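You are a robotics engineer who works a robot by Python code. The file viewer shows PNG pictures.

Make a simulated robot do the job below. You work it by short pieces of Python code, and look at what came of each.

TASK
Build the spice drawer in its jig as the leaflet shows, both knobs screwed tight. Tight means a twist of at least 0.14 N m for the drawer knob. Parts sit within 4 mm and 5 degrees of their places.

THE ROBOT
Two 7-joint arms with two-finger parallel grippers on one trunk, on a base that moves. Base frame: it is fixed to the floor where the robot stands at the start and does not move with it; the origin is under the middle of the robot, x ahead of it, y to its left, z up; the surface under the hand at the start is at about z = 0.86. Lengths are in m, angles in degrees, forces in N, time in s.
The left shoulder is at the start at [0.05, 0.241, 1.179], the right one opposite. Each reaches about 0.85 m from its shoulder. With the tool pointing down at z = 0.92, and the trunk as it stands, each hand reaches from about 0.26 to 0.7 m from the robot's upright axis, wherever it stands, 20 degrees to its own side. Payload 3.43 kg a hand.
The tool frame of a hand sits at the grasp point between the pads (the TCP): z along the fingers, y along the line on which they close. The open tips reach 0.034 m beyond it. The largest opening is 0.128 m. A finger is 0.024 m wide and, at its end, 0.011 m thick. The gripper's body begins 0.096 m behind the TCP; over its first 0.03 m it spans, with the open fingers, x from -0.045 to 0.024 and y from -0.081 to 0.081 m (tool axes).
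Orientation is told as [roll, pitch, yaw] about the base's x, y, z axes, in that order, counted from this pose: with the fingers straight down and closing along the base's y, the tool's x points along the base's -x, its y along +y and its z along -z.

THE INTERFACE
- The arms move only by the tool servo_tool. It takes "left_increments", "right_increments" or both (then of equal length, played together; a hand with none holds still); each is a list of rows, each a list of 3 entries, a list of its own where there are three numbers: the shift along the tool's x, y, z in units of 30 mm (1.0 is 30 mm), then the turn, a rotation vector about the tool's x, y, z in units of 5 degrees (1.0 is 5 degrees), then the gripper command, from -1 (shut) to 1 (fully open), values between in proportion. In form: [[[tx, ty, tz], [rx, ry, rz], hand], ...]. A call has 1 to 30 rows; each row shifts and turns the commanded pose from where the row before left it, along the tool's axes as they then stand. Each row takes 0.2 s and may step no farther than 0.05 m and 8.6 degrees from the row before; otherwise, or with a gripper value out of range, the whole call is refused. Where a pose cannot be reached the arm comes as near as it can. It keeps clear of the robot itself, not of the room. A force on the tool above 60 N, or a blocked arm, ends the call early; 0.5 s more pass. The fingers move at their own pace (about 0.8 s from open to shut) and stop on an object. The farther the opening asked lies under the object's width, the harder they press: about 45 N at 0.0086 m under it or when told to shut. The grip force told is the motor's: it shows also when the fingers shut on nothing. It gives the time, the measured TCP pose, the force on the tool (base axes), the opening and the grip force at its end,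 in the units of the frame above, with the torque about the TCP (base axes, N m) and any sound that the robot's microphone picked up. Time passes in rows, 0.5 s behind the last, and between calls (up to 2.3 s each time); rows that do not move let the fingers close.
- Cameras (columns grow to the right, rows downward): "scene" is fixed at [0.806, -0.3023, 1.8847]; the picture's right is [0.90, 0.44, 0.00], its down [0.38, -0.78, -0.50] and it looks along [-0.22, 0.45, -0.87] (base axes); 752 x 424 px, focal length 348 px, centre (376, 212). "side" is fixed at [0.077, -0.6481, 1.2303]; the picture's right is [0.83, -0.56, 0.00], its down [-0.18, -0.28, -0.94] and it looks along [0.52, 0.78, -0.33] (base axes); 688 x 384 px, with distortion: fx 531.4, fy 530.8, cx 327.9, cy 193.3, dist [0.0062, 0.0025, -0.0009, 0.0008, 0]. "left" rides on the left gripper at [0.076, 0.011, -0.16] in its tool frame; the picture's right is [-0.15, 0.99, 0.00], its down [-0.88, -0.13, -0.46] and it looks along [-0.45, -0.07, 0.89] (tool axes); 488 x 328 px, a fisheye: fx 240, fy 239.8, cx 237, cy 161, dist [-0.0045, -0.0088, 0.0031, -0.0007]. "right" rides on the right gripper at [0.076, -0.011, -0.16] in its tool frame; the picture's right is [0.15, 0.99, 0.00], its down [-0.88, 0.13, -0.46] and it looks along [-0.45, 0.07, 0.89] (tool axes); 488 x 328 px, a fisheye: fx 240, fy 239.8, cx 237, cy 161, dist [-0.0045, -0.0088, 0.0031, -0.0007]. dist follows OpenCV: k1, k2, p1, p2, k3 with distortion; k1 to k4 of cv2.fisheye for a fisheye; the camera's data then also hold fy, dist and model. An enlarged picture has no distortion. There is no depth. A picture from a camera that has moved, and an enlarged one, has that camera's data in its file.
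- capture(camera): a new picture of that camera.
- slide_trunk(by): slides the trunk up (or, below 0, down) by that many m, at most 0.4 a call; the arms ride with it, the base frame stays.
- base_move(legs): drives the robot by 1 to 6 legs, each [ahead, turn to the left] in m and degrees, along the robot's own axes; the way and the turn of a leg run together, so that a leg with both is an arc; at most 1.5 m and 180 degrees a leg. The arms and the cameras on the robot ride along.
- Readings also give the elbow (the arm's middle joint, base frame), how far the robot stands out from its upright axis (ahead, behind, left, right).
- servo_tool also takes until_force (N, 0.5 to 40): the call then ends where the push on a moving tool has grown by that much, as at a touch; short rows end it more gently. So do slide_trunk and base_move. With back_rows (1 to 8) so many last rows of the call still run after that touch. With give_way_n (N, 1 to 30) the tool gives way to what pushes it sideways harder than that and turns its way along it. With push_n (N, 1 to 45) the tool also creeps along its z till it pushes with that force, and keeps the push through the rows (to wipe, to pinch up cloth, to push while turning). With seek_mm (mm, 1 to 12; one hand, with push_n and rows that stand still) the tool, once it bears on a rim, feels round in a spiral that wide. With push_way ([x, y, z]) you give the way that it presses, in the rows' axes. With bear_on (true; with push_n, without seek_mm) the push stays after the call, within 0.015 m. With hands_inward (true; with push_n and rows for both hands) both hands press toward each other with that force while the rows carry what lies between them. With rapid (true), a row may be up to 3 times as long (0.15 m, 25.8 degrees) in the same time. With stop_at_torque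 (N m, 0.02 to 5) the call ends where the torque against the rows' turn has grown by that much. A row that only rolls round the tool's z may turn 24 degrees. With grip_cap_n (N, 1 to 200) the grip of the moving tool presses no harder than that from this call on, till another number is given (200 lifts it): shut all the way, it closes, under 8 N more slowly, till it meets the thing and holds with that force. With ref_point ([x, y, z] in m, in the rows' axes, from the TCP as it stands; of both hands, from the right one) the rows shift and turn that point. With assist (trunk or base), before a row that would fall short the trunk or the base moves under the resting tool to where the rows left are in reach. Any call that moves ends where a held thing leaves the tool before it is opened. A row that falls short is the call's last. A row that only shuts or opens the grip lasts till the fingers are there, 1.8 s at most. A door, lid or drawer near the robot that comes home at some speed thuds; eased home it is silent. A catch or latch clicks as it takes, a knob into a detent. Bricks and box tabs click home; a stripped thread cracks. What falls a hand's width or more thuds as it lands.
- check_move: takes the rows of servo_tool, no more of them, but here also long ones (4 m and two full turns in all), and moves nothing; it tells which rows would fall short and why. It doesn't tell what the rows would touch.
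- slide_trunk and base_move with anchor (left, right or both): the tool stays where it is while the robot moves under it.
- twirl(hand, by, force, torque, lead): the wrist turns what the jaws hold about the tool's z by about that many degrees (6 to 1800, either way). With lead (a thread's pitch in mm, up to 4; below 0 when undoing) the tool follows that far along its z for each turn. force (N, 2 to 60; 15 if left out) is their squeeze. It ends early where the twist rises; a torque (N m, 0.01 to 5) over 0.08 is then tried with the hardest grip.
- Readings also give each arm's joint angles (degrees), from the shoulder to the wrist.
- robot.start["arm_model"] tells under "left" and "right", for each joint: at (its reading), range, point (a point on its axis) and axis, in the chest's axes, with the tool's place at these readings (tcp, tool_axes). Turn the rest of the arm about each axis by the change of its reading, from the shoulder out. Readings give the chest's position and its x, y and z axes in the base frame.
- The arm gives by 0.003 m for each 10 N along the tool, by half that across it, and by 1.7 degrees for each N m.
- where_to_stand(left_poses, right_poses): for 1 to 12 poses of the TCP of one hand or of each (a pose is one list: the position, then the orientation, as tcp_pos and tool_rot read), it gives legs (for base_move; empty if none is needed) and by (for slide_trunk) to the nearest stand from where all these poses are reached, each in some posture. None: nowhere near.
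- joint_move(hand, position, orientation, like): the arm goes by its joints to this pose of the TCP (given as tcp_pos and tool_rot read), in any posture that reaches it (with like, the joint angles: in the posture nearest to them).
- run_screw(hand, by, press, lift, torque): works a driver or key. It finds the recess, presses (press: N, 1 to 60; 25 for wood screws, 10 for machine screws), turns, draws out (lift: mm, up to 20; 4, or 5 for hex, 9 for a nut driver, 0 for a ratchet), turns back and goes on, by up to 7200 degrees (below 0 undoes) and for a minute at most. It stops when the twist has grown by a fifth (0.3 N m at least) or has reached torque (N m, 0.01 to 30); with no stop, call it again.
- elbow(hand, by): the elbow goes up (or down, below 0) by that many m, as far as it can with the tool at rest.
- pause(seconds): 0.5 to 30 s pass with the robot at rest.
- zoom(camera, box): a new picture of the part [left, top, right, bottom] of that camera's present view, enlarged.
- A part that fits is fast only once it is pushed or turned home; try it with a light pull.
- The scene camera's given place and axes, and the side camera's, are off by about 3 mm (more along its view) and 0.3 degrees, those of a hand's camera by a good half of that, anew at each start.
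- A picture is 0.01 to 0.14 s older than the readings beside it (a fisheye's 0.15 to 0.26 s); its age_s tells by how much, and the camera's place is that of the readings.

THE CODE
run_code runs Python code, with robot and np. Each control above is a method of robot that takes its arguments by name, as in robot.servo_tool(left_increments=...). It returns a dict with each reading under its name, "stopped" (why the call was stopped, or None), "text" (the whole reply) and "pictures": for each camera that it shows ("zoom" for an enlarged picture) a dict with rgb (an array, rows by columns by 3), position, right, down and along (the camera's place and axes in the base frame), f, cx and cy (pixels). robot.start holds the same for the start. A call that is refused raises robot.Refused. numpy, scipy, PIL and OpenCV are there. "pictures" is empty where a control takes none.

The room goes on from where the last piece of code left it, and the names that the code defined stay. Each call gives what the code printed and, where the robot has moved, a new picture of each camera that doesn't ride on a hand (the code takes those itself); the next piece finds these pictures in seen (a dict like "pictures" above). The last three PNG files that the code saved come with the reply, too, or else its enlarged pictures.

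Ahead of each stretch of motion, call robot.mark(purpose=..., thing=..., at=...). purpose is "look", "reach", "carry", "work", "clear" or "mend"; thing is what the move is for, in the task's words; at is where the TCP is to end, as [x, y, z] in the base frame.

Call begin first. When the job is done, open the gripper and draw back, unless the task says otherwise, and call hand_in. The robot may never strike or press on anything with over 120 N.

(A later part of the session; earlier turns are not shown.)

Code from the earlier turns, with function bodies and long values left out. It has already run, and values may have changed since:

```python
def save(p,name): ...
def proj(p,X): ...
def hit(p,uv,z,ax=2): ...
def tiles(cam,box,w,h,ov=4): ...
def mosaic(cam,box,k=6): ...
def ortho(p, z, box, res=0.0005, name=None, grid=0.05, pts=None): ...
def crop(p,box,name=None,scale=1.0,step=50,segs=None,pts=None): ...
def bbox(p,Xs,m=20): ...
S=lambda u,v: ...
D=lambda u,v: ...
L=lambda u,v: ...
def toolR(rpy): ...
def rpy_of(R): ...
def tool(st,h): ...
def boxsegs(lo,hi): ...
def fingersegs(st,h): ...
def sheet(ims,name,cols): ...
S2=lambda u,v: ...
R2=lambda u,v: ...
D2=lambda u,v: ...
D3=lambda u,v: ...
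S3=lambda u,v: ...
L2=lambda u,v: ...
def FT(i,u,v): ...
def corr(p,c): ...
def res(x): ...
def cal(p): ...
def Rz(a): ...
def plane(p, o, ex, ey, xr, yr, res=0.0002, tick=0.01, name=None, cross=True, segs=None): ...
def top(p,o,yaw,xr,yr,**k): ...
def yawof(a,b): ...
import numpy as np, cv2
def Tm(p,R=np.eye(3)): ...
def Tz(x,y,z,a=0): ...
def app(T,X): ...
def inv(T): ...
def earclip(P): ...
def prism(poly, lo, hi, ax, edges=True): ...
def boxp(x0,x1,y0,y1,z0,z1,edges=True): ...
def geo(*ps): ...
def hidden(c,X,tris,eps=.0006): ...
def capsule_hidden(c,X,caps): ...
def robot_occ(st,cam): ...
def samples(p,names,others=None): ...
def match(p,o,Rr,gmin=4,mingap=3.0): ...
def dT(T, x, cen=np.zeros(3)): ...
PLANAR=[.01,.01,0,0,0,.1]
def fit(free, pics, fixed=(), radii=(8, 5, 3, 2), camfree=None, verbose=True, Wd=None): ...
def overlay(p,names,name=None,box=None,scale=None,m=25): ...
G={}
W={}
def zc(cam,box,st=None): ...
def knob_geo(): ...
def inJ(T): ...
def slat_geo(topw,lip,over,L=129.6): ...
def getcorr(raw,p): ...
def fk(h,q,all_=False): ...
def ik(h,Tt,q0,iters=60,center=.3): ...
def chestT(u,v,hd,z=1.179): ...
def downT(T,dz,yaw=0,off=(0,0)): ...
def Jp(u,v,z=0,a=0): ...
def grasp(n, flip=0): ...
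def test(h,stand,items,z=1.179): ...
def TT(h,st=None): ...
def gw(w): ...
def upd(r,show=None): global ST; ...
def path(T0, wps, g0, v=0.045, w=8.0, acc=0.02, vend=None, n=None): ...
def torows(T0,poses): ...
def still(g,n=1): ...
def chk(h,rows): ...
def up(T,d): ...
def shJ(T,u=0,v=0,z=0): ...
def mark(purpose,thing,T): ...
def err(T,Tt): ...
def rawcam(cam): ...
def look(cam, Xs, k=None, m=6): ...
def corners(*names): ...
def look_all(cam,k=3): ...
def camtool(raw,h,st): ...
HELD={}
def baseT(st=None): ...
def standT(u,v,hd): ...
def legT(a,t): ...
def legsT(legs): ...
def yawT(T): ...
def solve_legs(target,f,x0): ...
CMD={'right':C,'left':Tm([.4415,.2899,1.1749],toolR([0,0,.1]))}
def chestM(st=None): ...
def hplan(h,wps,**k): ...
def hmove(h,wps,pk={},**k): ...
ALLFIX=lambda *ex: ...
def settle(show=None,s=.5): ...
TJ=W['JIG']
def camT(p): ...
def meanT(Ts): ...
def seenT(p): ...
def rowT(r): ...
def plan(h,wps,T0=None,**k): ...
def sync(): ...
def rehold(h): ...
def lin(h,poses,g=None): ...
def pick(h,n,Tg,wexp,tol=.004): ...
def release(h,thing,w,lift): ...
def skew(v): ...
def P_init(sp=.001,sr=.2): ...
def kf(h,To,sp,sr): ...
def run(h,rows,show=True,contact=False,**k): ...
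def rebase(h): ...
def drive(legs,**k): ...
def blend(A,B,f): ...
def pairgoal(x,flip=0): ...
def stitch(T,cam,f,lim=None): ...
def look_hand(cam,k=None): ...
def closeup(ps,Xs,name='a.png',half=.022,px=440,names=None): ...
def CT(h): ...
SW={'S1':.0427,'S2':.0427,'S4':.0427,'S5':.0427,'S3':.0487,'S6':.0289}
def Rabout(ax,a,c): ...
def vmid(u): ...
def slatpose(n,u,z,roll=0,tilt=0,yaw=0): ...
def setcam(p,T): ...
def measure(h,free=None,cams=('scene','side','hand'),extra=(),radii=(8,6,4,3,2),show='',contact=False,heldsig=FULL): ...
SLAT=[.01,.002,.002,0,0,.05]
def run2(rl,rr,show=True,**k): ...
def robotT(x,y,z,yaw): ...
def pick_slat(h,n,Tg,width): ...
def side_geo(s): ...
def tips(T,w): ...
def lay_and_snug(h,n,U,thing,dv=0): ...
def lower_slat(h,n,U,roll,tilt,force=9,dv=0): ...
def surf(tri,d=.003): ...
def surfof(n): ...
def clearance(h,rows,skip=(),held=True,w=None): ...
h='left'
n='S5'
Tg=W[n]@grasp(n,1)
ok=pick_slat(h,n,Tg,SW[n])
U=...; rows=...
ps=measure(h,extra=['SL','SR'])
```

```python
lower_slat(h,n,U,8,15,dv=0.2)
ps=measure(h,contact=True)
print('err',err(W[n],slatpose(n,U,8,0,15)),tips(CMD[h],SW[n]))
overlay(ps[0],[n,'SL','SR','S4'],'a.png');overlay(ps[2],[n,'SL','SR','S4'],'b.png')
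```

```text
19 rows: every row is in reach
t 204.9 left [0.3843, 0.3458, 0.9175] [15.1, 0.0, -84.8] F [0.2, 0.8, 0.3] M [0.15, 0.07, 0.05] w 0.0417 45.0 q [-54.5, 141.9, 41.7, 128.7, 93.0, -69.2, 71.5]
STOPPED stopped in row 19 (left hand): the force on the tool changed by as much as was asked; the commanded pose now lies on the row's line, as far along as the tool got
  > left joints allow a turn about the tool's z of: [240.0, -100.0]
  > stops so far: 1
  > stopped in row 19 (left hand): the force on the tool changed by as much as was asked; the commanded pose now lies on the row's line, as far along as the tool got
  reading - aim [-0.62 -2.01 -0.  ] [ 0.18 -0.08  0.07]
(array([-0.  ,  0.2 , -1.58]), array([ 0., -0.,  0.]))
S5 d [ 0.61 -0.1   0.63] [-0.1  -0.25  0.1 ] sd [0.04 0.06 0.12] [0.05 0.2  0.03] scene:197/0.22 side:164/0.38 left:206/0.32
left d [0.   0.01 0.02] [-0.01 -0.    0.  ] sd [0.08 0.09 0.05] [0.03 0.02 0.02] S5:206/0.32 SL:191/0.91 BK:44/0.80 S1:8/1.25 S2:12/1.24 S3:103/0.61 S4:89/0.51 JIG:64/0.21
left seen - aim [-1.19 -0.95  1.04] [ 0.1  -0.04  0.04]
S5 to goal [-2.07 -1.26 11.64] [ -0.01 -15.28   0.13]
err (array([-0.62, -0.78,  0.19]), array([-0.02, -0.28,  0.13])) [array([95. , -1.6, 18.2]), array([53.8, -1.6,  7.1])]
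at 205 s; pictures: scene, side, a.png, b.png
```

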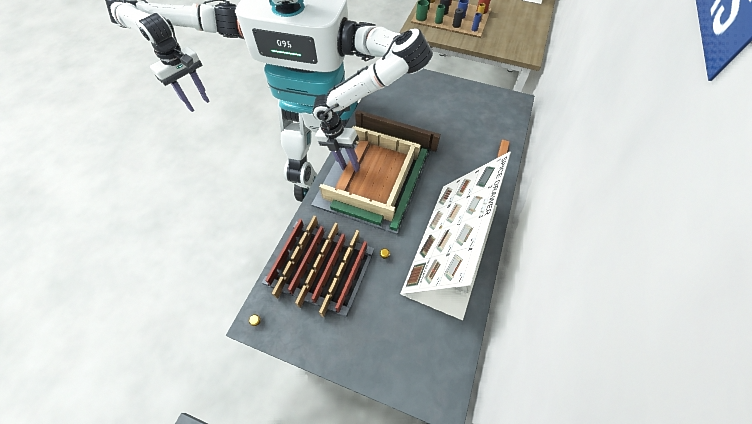

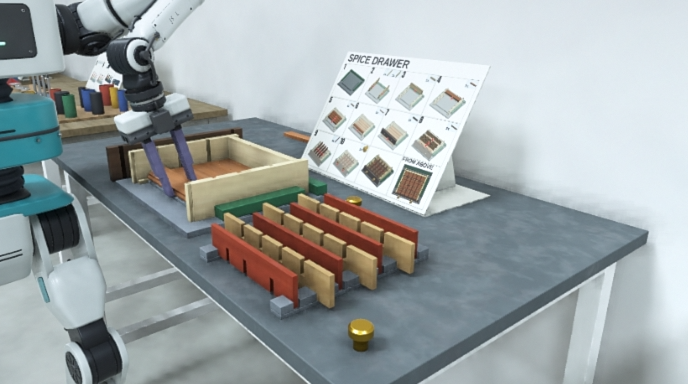

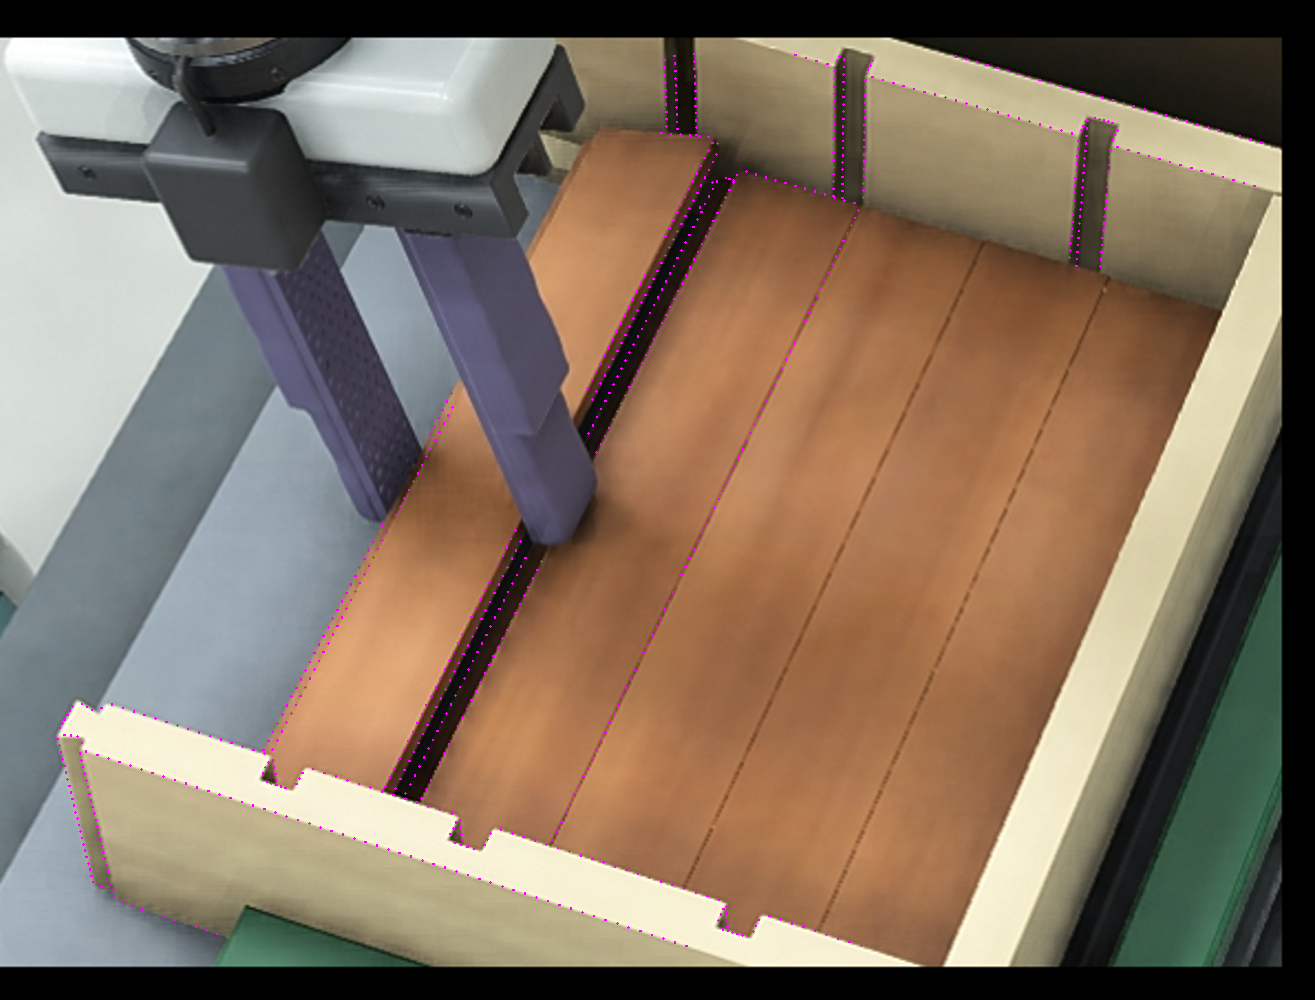

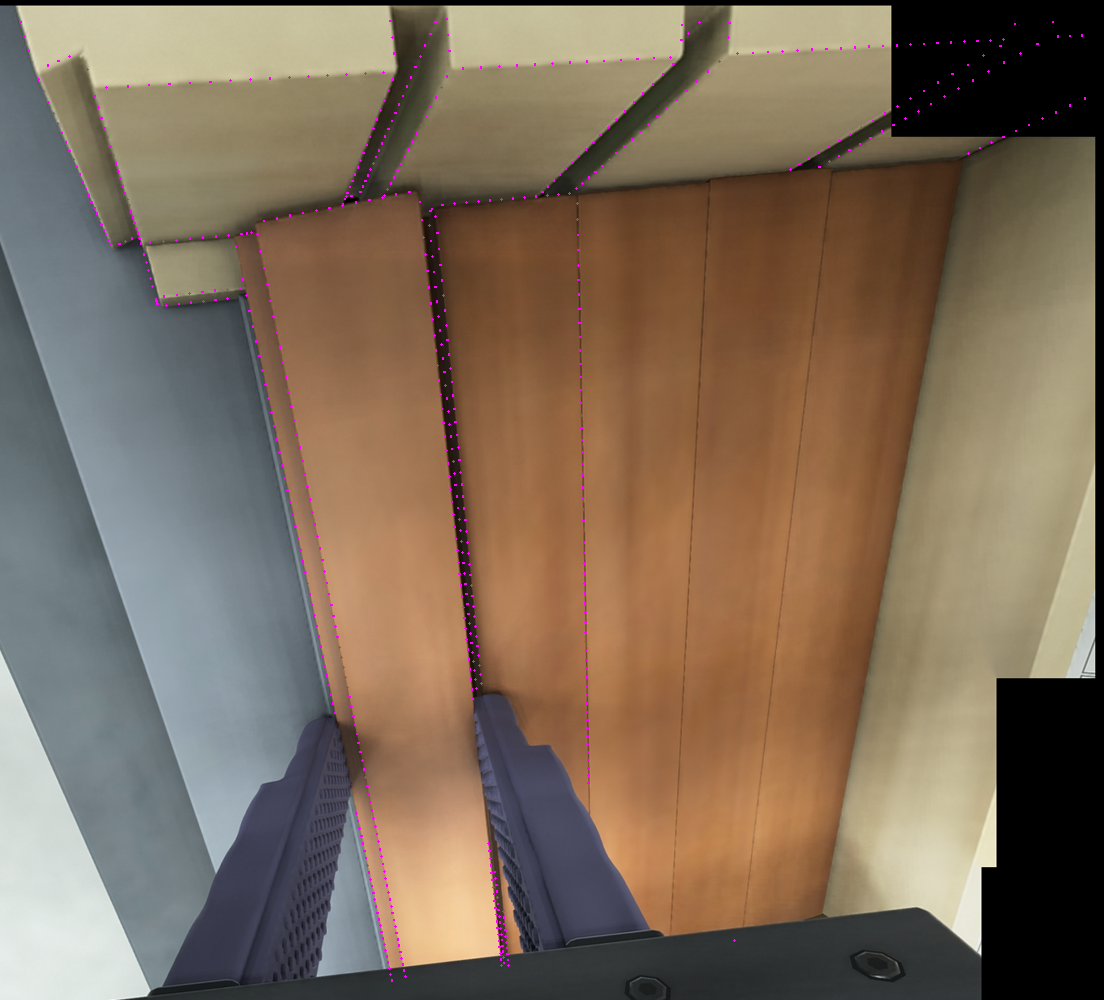

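```python
lay_and_snug(h,n,U-.5,'fifth bottom slat',dv=.3)
ps=measure(h,free={n:SLAT},contact=True)
print(inJ(W[n]))
overlay(ps[0],[n,'SL','SR','S4'],'a.png');overlay(ps[2],[n,'SL','SR','S4'],'b.png')
```

```text
t 206.4 left [0.3862, 0.347, 0.9179] [15.1, 0.0, -84.8] F [0.5, 0.5, -0.1] M [0.0, -0.02, -0.02] w 0.0473 0.1 q [-54.4, 141.7, 41.6, 128.8, 92.9, -69.2, 71.4]
  > left joints allow a turn about the tool's z of: [240.0, -100.0]
  > stops so far: 1
  reading - aim [ 1.37 -1.29 -0.6 ] [ 0.18 -0.08  0.07]
t 208.2 left [0.3889, 0.3484, 0.9191] [14.9, -0.1, -84.9] F [-0.8, 0.4, 0.5] M [0.01, 0.01, 0.01] w 0.0477 0.8 q [-53.8, 140.6, 41.0, 129.0, 92.7, -69.1, 70.4]
STOPPED stopped in row 6 (left hand): the force on the tool changed by as much as was asked; the commanded pose now lies on the row's line, as far along as the tool got
  > left joints allow a turn about the tool's z of: [240.0, -100.0]
  > stops so far: 1
  > stopped in row 6 (left hand): the force on the tool changed by as much as was asked; the commanded pose now lies on the row's line, as far along as the tool got
  reading - aim [-0.   -0.13  0.6 ] [ 0.08  0.12 -0.03]
pushed [4.19 0.   0.  ]
S5 d [-0.05 -0.74  0.11] [0.   0.   0.08] sd [0.06 0.08 0.08] [0.   0.   0.03] scene:83/0.23 side:119/0.52 left:32/0.82
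left d [ 0.01 -0.04  0.04] [ 0.02 -0.01  0.02] sd [0.09 0.09 0.05] [0.03 0.02 0.02] S5:32/0.82 SL:219/0.99 BK:57/0.69 S1:8/1.17 S2:11/0.98 S3:101/0.63 S4:6/1.45 JIG:62/0.23
left seen - aim [-0.33 -0.75  1.11] [ 0.04  0.19 -0.05]
S5 to goal [ 1.88 -1.22  0.51] [0.   0.   0.08]
(array([97.88, -1.22,  8.11]), array([0.  , 0.  , 0.08]))
at 209 s; pictures: scene, side, a.png, b.png
```

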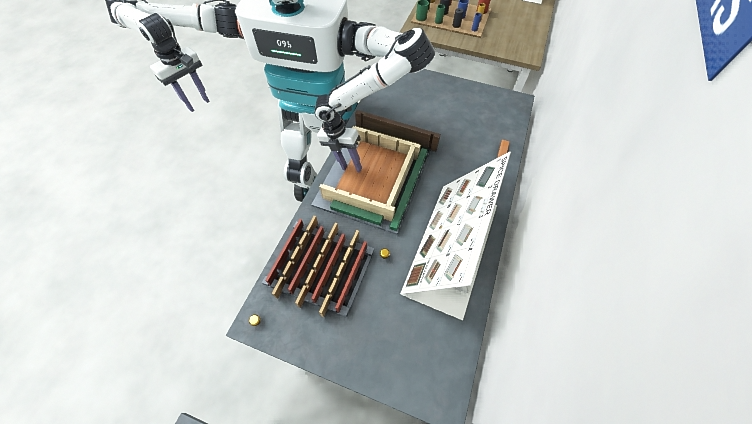

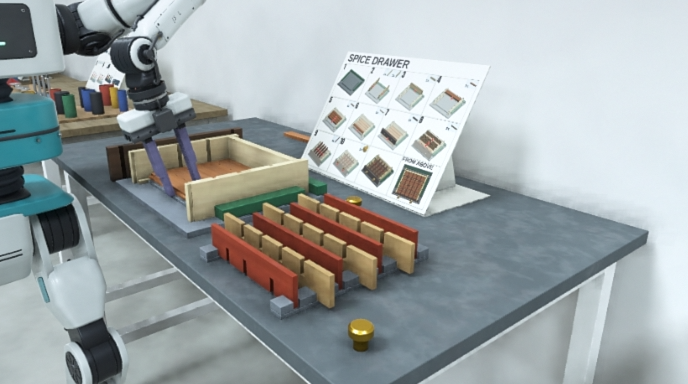

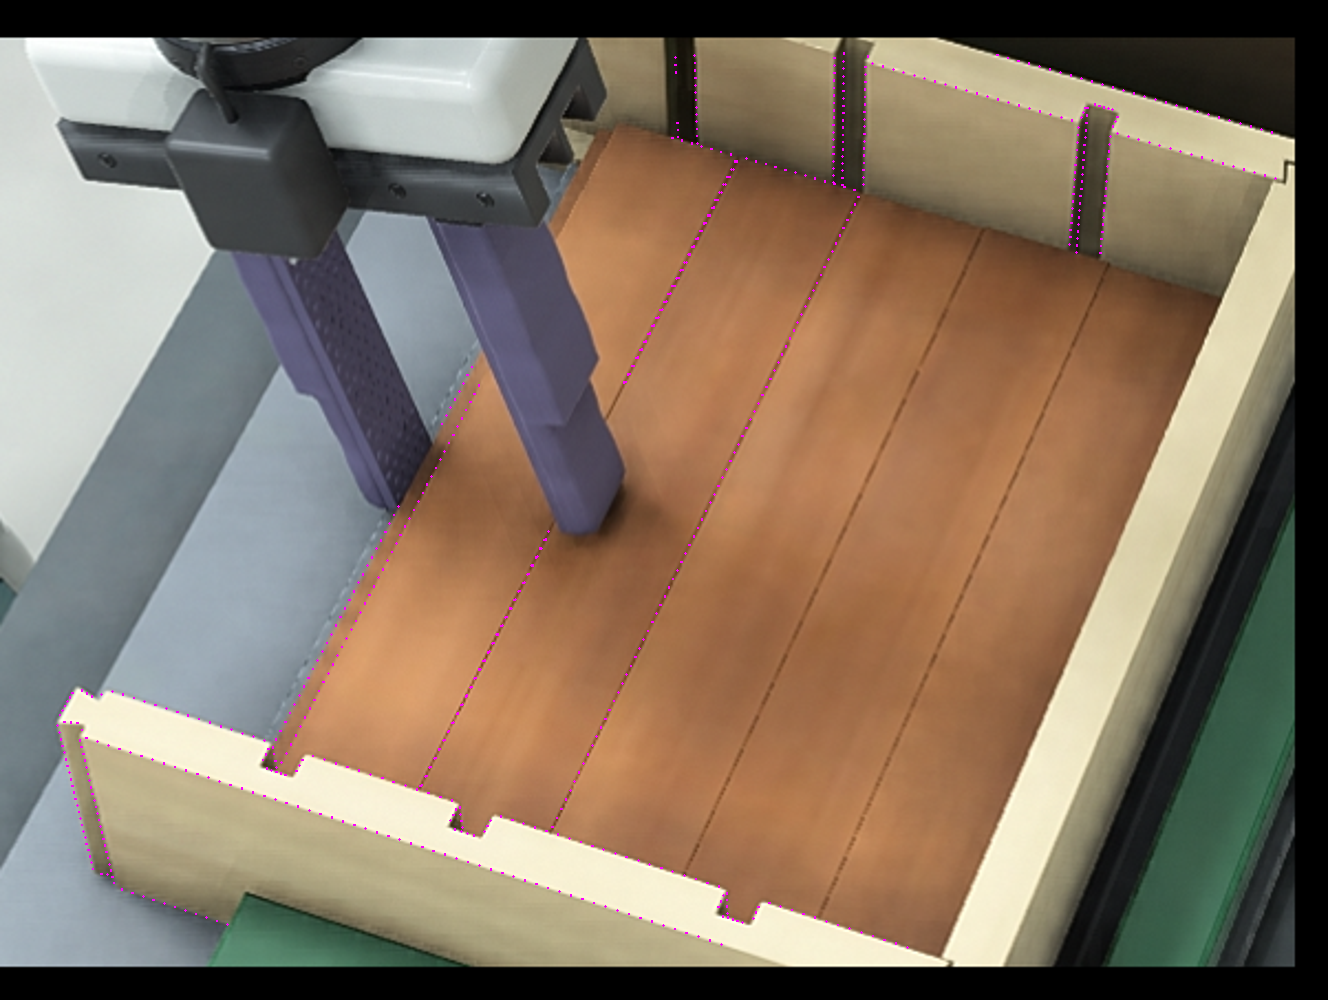

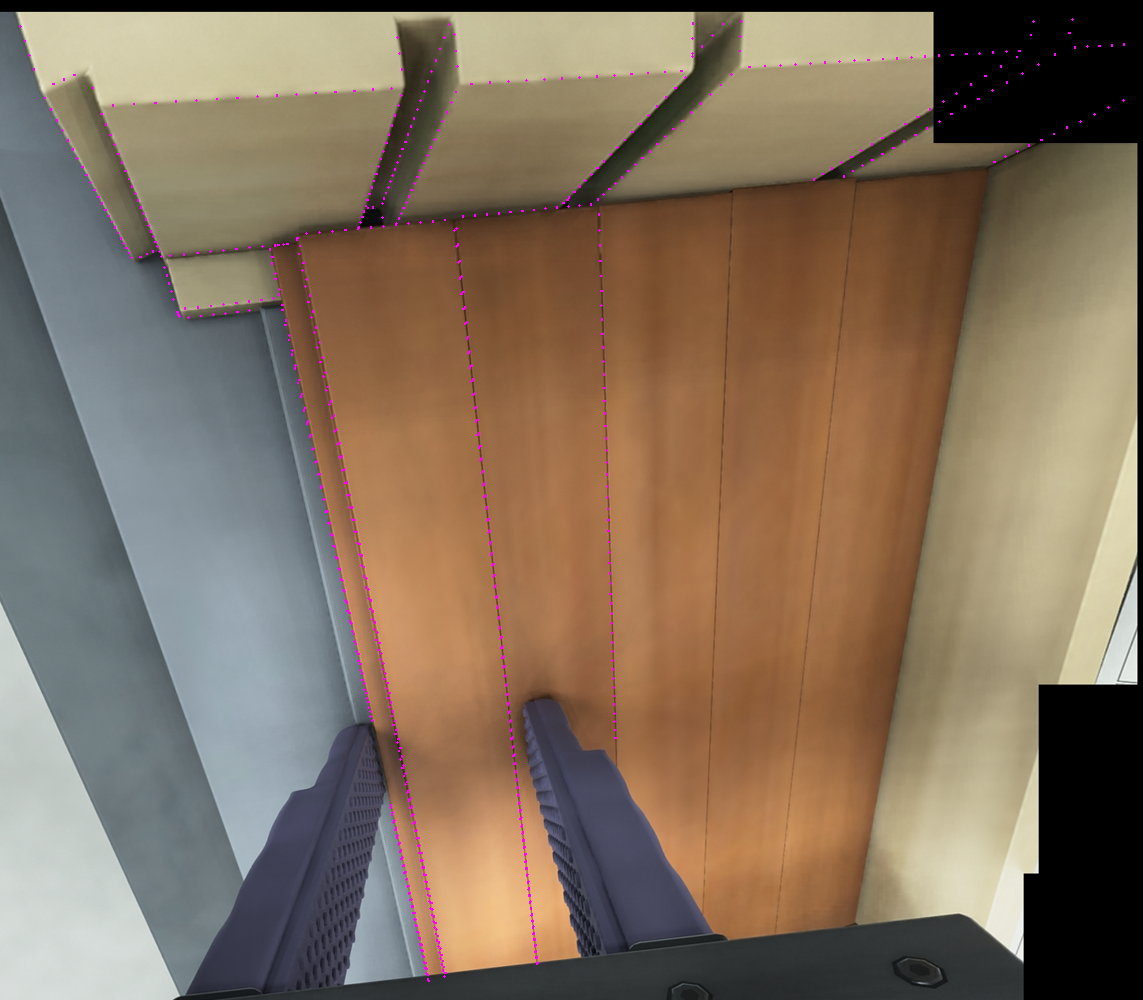

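```python
W['S5']=Jp(97.9,-1.1,8)
print(G['TABLE'].keys() if isinstance(G['TABLE'],dict) else type(G['TABLE']))
X=corners('TABLE');XJ=app(inv(TJ),X)*1000;print(XJ.min(0),XJ.max(0))
p=look('side',app(TJ,np.array([[.5,.1,0],[.7,.1,0],[.5,.45,.2],[.7,.45,.2],[.7,-.6,0]])))
overlay(p,['S6','TABLE','LEAF'],'a.png')
p=look('scene',app(TJ,np.array([[.45,0,0],[.8,0,0],[.45,.6,.2],[.8,.6,.2]])))
overlay(p,['S6','TABLE','LEAF'],'b.png',box=[0,0,p['rgb'].shape[1],p['rgb'].shape[0]],scale=1)
```

```text
dict_keys(['tri', 'E', 'X', 'D', 'I'])
[ -39.4063 -650.3566  -42.0384] [651.1093 649.917  -12.3384]
at 209 s; pictures: a.png, b.png
```

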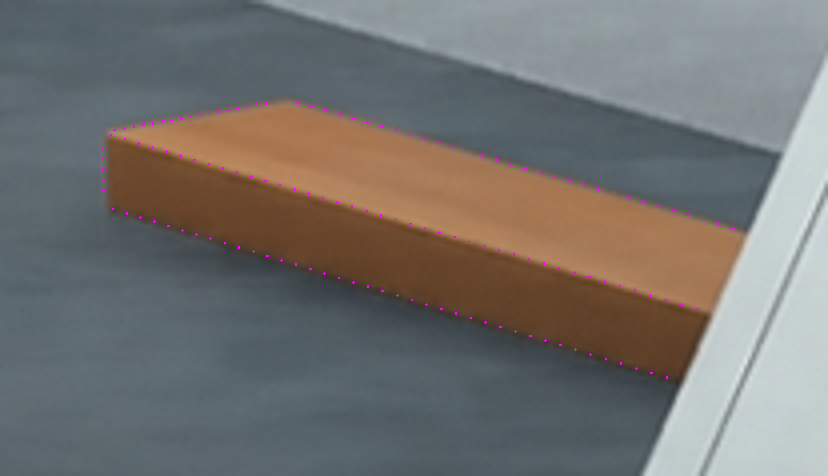

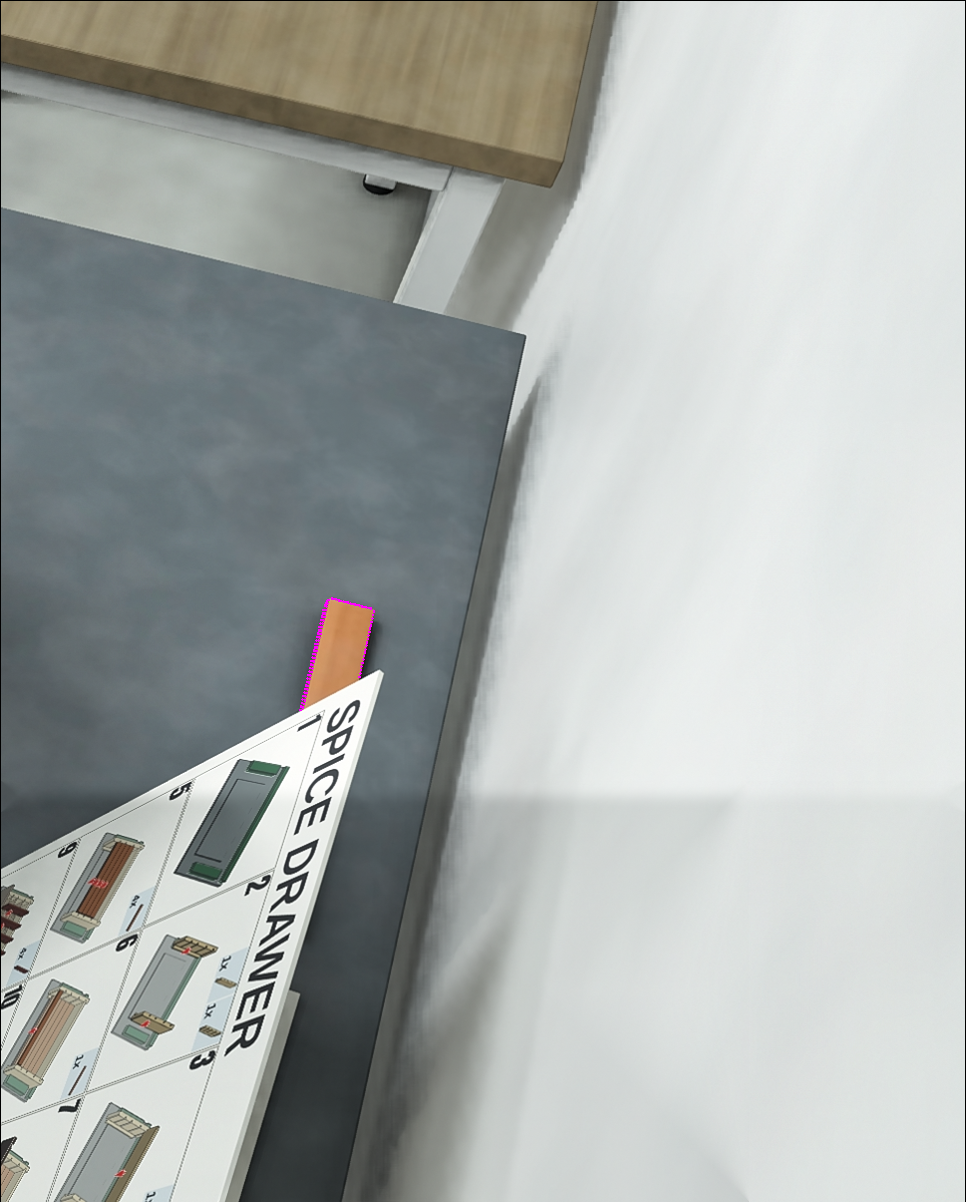

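```python
for uv in [(578,197),(560,232),(540,270),(522,305)]:
    print('floor',np.round(app(inv(TJ),hit(p,uv,0.0))*1000))
for uv in [(526,336),(480,555),(400,950),(350,1195)]:
    print('table',np.round(app(inv(TJ),hit(p,uv,0.8595))*1000))
print(app(inv(TJ),p['position']))
q=look('scene',app(TJ,np.array([[.55,-.9,-.87],[.8,-.9,-.87],[.55,-.6,0],[.8,-.6,0]])))
save(q,'a.png')
q2=look('side',app(TJ,np.array([[.55,-.7,-.3],[.8,-.7,-.3],[.55,-.5,0.05],[.8,-.5,0.05]])))
save(q2,'b.png')
```

```text
floor [ 849. 2069. -872.]
floor [ 835. 1988. -872.]
floor [ 820. 1902. -872.]
floor [ 808. 1824. -872.]
table [640. 647. -12.]
table [640. 426. -12.]
table [643.  99. -12.]
table [644. -69. -12.]
[ 0.4252 -0.6831  1.0091]
at 209 s; pictures: a.png, b.png
```

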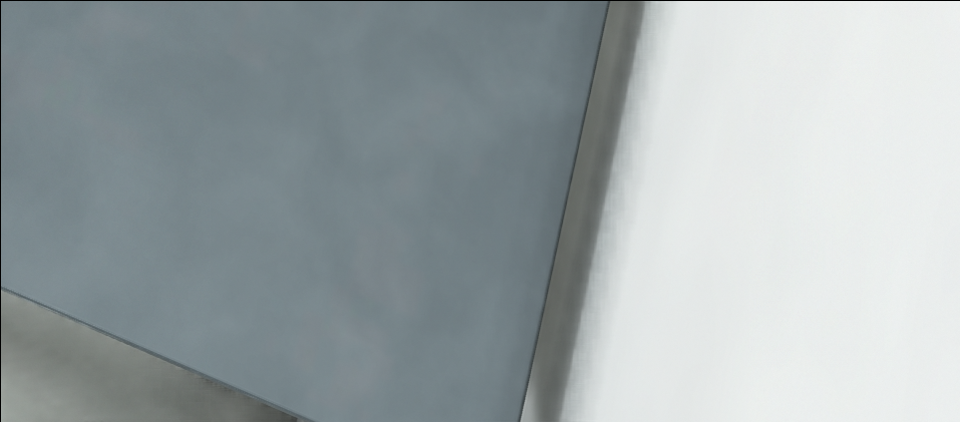

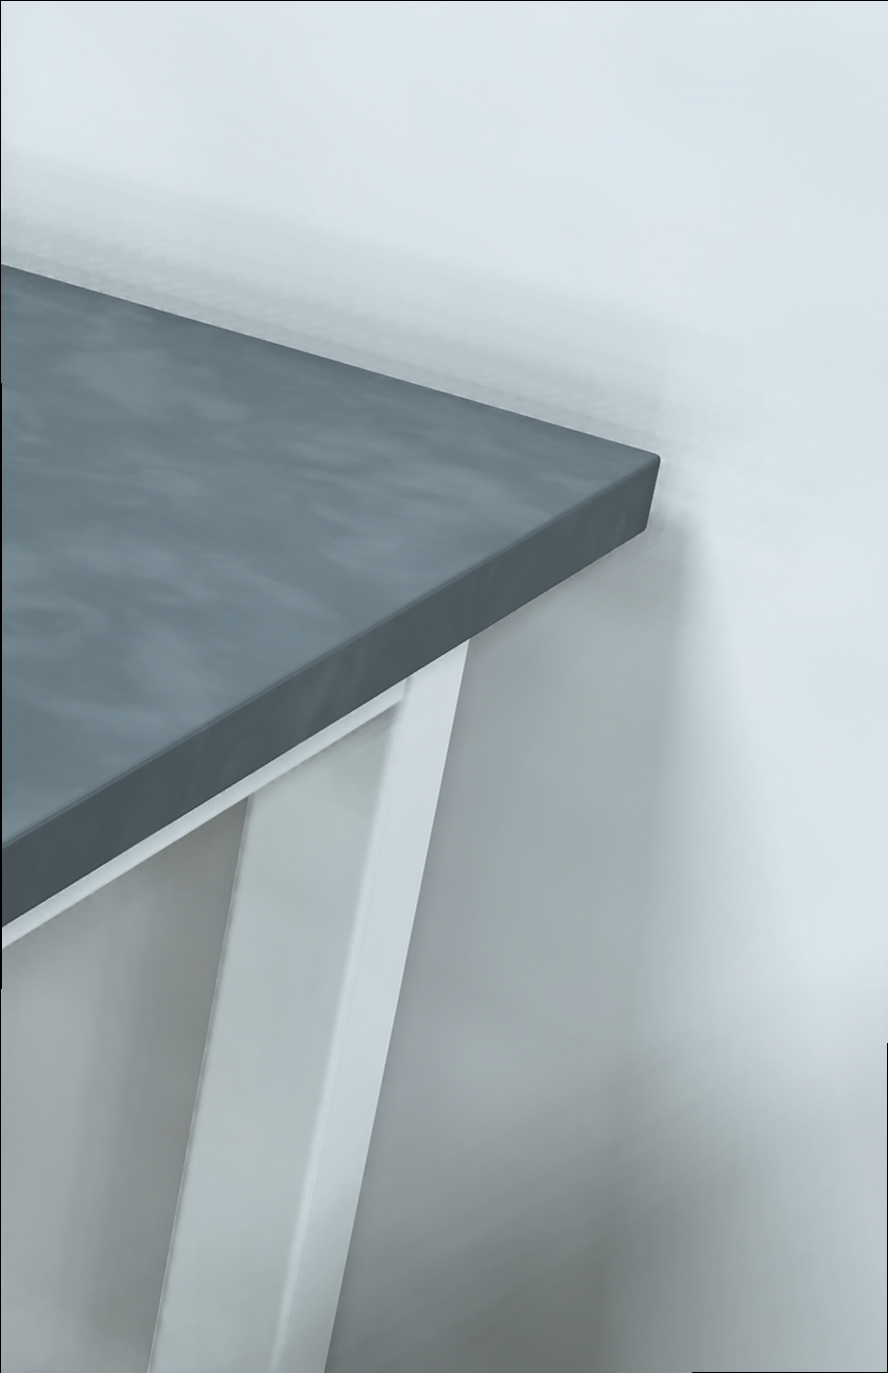

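```python
pr=look_hand('right');print(pr['rgb'].shape, app(inv(TJ),pr['position']))
segs=[app(TJ,np.array([[u,-1.0,-.8715],[u,1.0,-.8715]])) for u in (.65,.70,.75)]
save(pr,'a.png')
c=robot.capture(camera='right')['pictures']['right'];save(c,'b.png')
for u in (.65,.7,.75): print([np.round(proj(pr,app(TJ,[u,v,-.8715]))) for v in (-.6,-.3,0,.3)])
for uv in [(430,195),(505,185),(395,300),(443,312)]:
    print('floor',np.round(app(inv(TJ),hit(p,uv,0.0))*1000))
```

```text
(1391, 1721, 3) [-0.3772 -0.0647  0.3716]
[array([ 1211., -1110.]), array([ 822., -914.]), array([ 472., -737.]), array([ 156., -578.])]
[array([ 1208., -1251.]), array([  805., -1040.]), array([ 444., -851.]), array([ 119., -681.])]
[array([ 1204., -1404.]), array([  786., -1176.]), array([ 413., -973.]), array([  79., -791.])]
floor [ 660. 2002. -872.]
floor [ 752. 2059. -872.]
floor [ 650. 1775. -872.]
floor [ 713. 1774. -872.]
at 209 s; pictures: a.png, b.png
```

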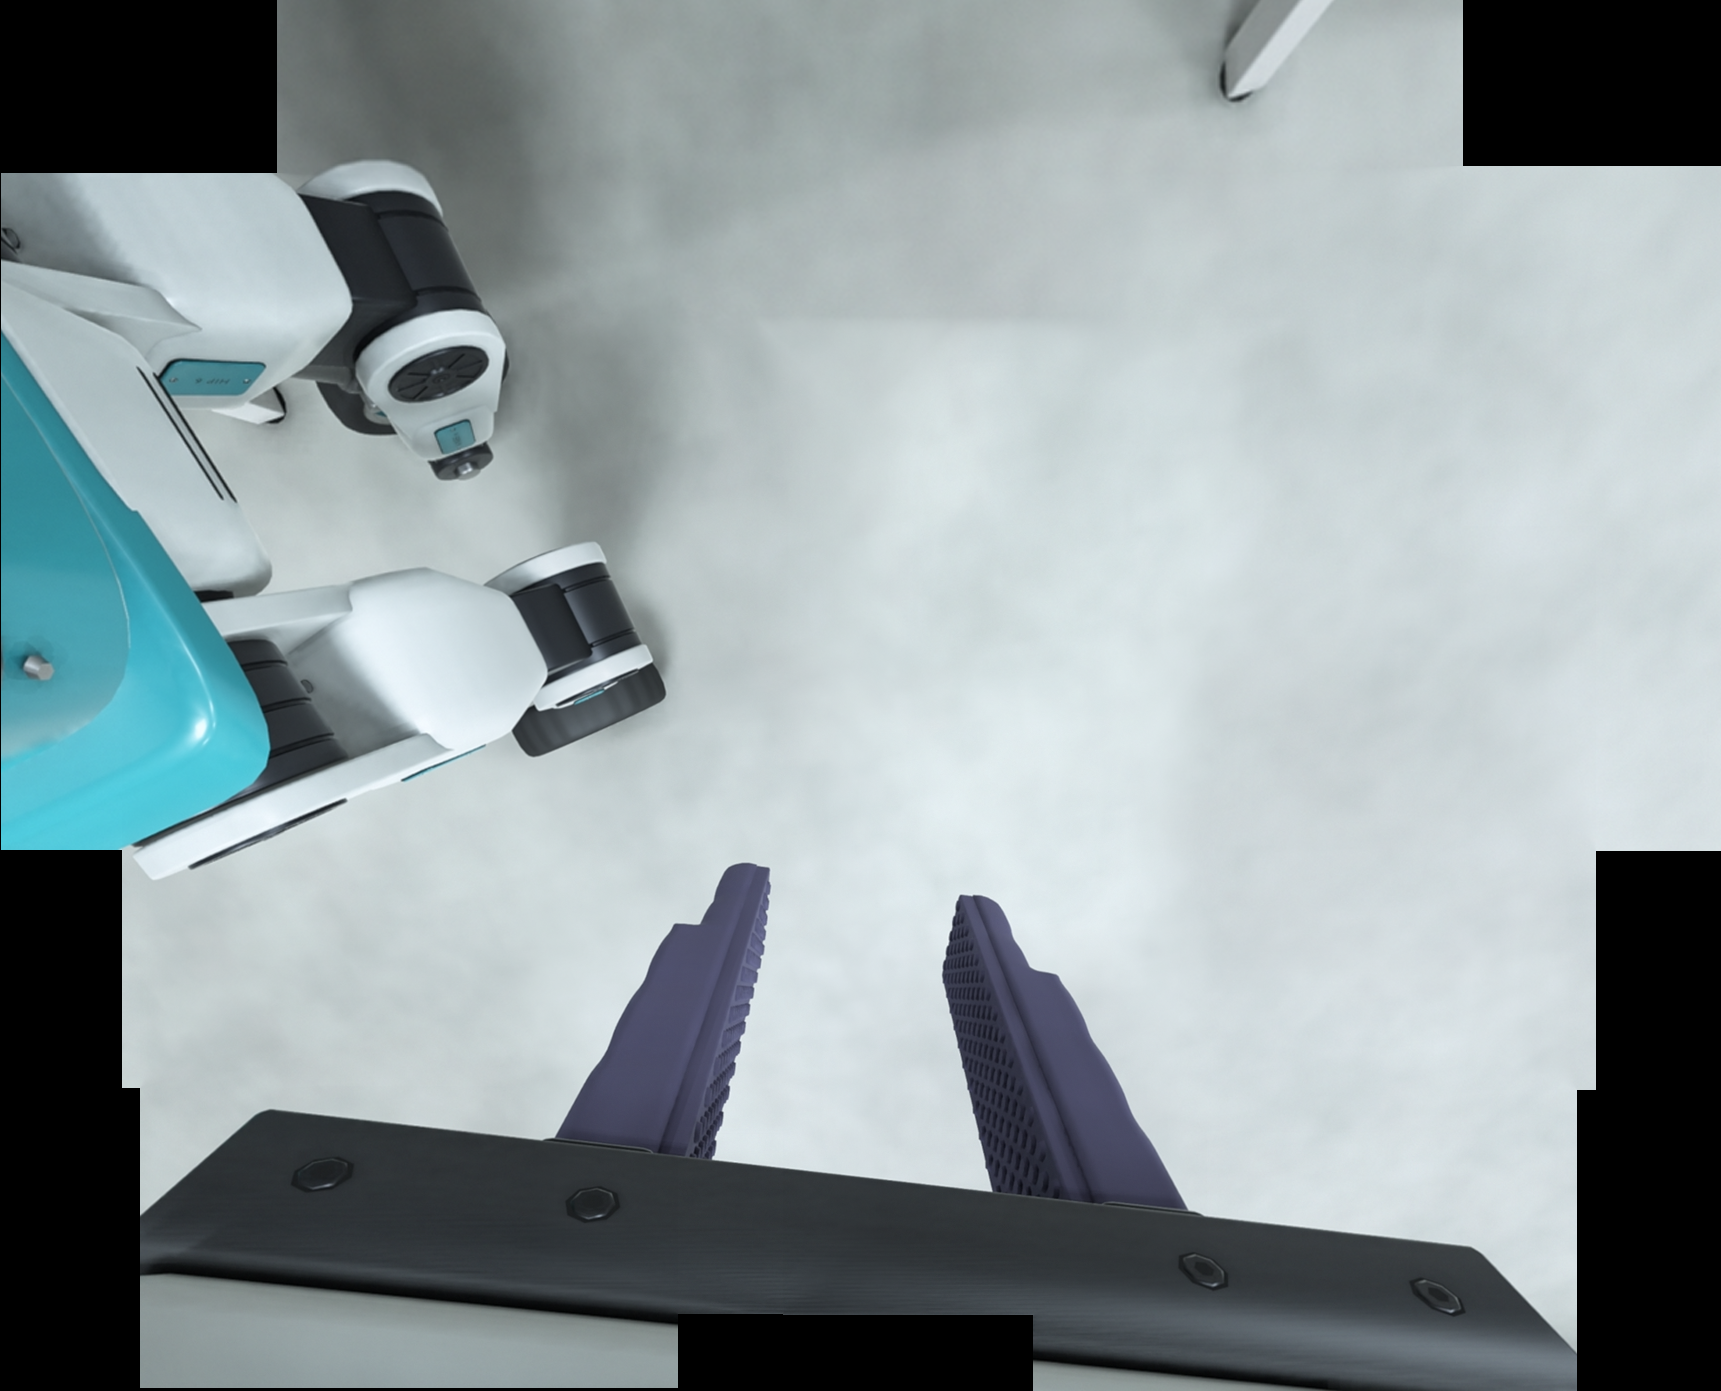

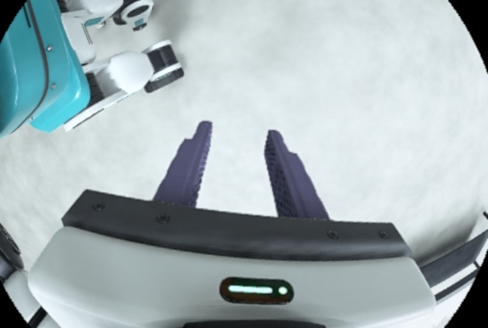

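```python
q=look('scene',app(TJ,np.array([[.5,1.7,-.8715],[.85,1.7,-.8715],[.5,2.2,-.8715],[.85,2.2,-.8715]])))
print(q['rgb'].shape)
segs=[app(TJ,np.array([[u,1.7,-.8715],[u,1.78,-.8715]])) for u in (.64,.66,.68,.70,.72)]
from PIL import Image,ImageDraw
a=q['rgb'].astype(float);a=np.clip((a-60)*1.6,0,255).astype(np.uint8)
im=Image.fromarray(a);s=3;im=im.resize((im.width*s,im.height*s),Image.BICUBIC);d=ImageDraw.Draw(im)
for sg in segs:
    d.line([tuple(proj(q,sg[0])*s),tuple(proj(q,sg[1])*s)],fill=(255,0,0))
im.save('a.png')
```

```text
(422, 749, 3)
at 209 s; pictures: none, as the robot has not moved
```

View a.png

```text
The path a.png is not an absolute path, it should start with `/`. Maybe you meant /a.png?
```

```python
import os;print(os.getcwd(),os.listdir('.')[:20])
im.resize((im.width*2//3,im.height*2//3)).save('c.png')
```

```text
/workdir/runs/start0 ['movelib.py', 'movelib2.py', 'now.json', '.link', '.new', 'a.png', '.mark', 'c.png', 'clearlib.py', '.shown', 'movelib4.py', 'printed.txt', 'pics', 'movelib3.py', 'b.png', 'fitlib.py']
at 209 s; pictures: c.png
```

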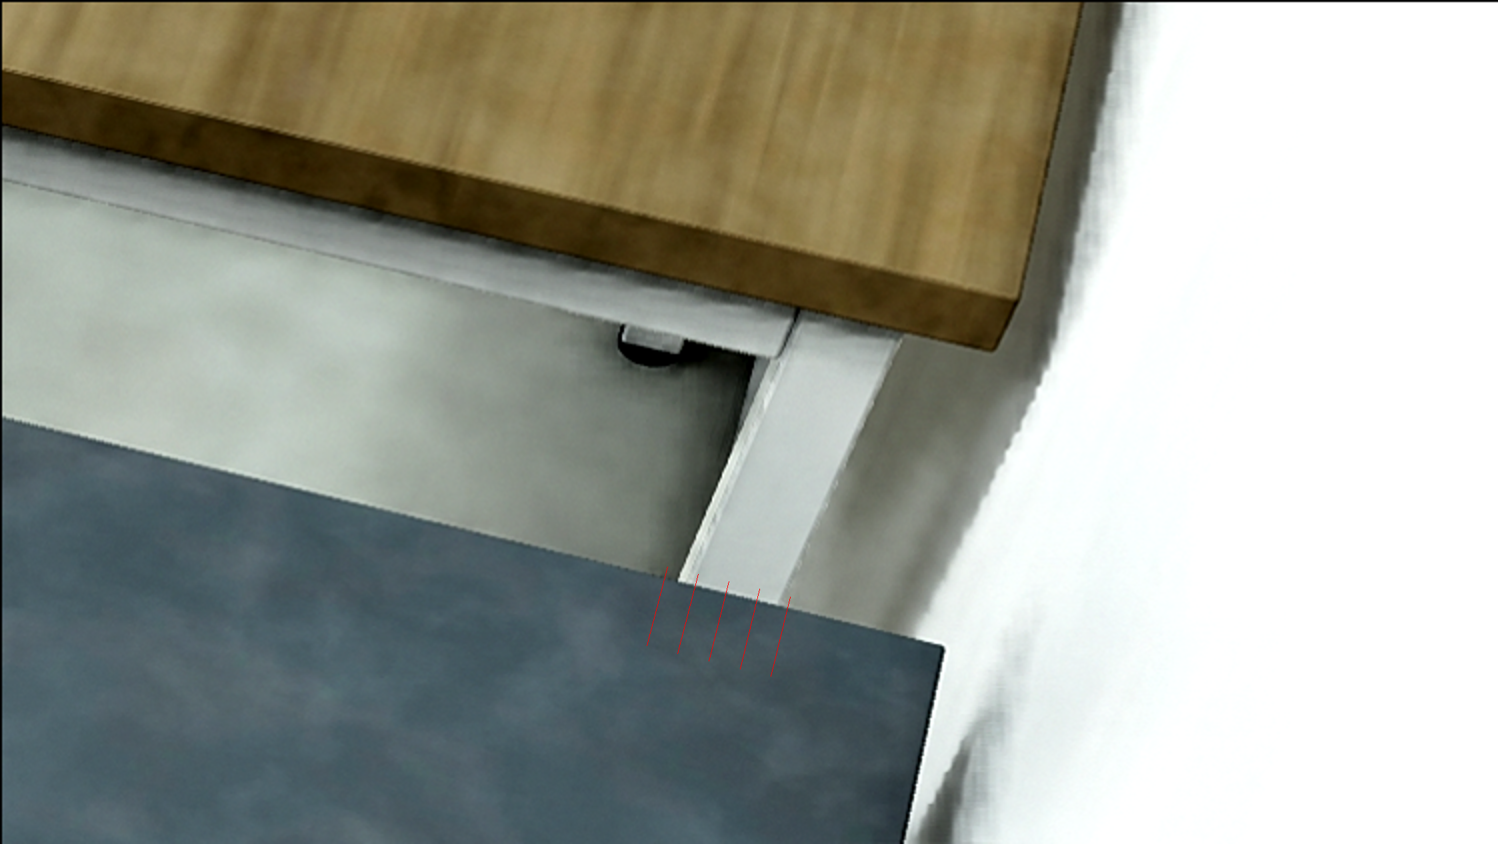

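```python
T=CMD[h]
Xs=app(T,np.array([[x,y,z] for x in(-.05,.09) for y in(-.1,.1) for z in(-.05,-.36)]))
ims=[]
for cam in('scene','side'):
    q=look(cam,Xs);im=Image.fromarray(q['rgb']);d=ImageDraw.Draw(im)
    for x in(-.045,.024):
        for y in(-.081,.081):
            d.line([tuple(proj(q,app(T,[x,y,-.096]))),tuple(proj(q,app(T,[x,y,-.2])))],fill=(255,0,0))
    for z in(-.096,-.126,-.2):
        P=[tuple(proj(q,app(T,[x,y,z]))) for x,y in((-.045,-.081),(.024,-.081),(.024,.081),(-.045,.081),(-.045,-.081))];d.line(P,fill=(255,0,255))
    im.save(cam+'.png')
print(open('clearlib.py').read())
```

```text
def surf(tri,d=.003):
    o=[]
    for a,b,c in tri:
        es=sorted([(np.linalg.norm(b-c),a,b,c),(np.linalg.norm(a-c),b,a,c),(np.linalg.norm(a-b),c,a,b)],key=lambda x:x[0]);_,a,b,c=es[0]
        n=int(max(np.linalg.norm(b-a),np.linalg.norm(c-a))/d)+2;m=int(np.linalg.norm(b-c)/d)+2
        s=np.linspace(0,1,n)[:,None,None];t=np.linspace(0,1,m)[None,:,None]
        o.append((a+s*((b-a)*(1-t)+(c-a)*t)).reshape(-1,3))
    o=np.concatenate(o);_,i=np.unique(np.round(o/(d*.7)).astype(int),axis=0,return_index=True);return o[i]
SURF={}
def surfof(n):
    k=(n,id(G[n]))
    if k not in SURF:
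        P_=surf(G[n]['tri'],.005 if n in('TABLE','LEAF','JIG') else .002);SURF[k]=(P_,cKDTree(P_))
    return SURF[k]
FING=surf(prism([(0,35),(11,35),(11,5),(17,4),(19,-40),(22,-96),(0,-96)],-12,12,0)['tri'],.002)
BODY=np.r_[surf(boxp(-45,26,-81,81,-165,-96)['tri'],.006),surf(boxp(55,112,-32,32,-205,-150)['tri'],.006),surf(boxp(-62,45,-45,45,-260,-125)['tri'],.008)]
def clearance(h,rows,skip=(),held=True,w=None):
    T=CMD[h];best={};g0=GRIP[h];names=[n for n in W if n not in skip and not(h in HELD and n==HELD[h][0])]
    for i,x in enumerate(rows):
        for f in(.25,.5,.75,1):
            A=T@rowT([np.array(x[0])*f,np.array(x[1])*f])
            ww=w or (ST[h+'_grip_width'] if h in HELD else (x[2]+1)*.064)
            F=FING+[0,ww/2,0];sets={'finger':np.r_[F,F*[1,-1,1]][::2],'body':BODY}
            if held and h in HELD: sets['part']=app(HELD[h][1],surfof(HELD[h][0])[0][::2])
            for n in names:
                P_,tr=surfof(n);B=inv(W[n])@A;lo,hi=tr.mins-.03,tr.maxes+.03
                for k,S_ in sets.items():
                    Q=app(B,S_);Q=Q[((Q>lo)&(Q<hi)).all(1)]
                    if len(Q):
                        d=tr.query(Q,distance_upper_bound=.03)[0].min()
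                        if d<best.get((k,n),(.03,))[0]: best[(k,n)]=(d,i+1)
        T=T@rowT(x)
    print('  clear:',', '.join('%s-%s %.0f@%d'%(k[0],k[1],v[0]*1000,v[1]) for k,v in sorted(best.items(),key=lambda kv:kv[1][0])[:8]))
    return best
at 209 s; pictures: scene.png, side.png
```

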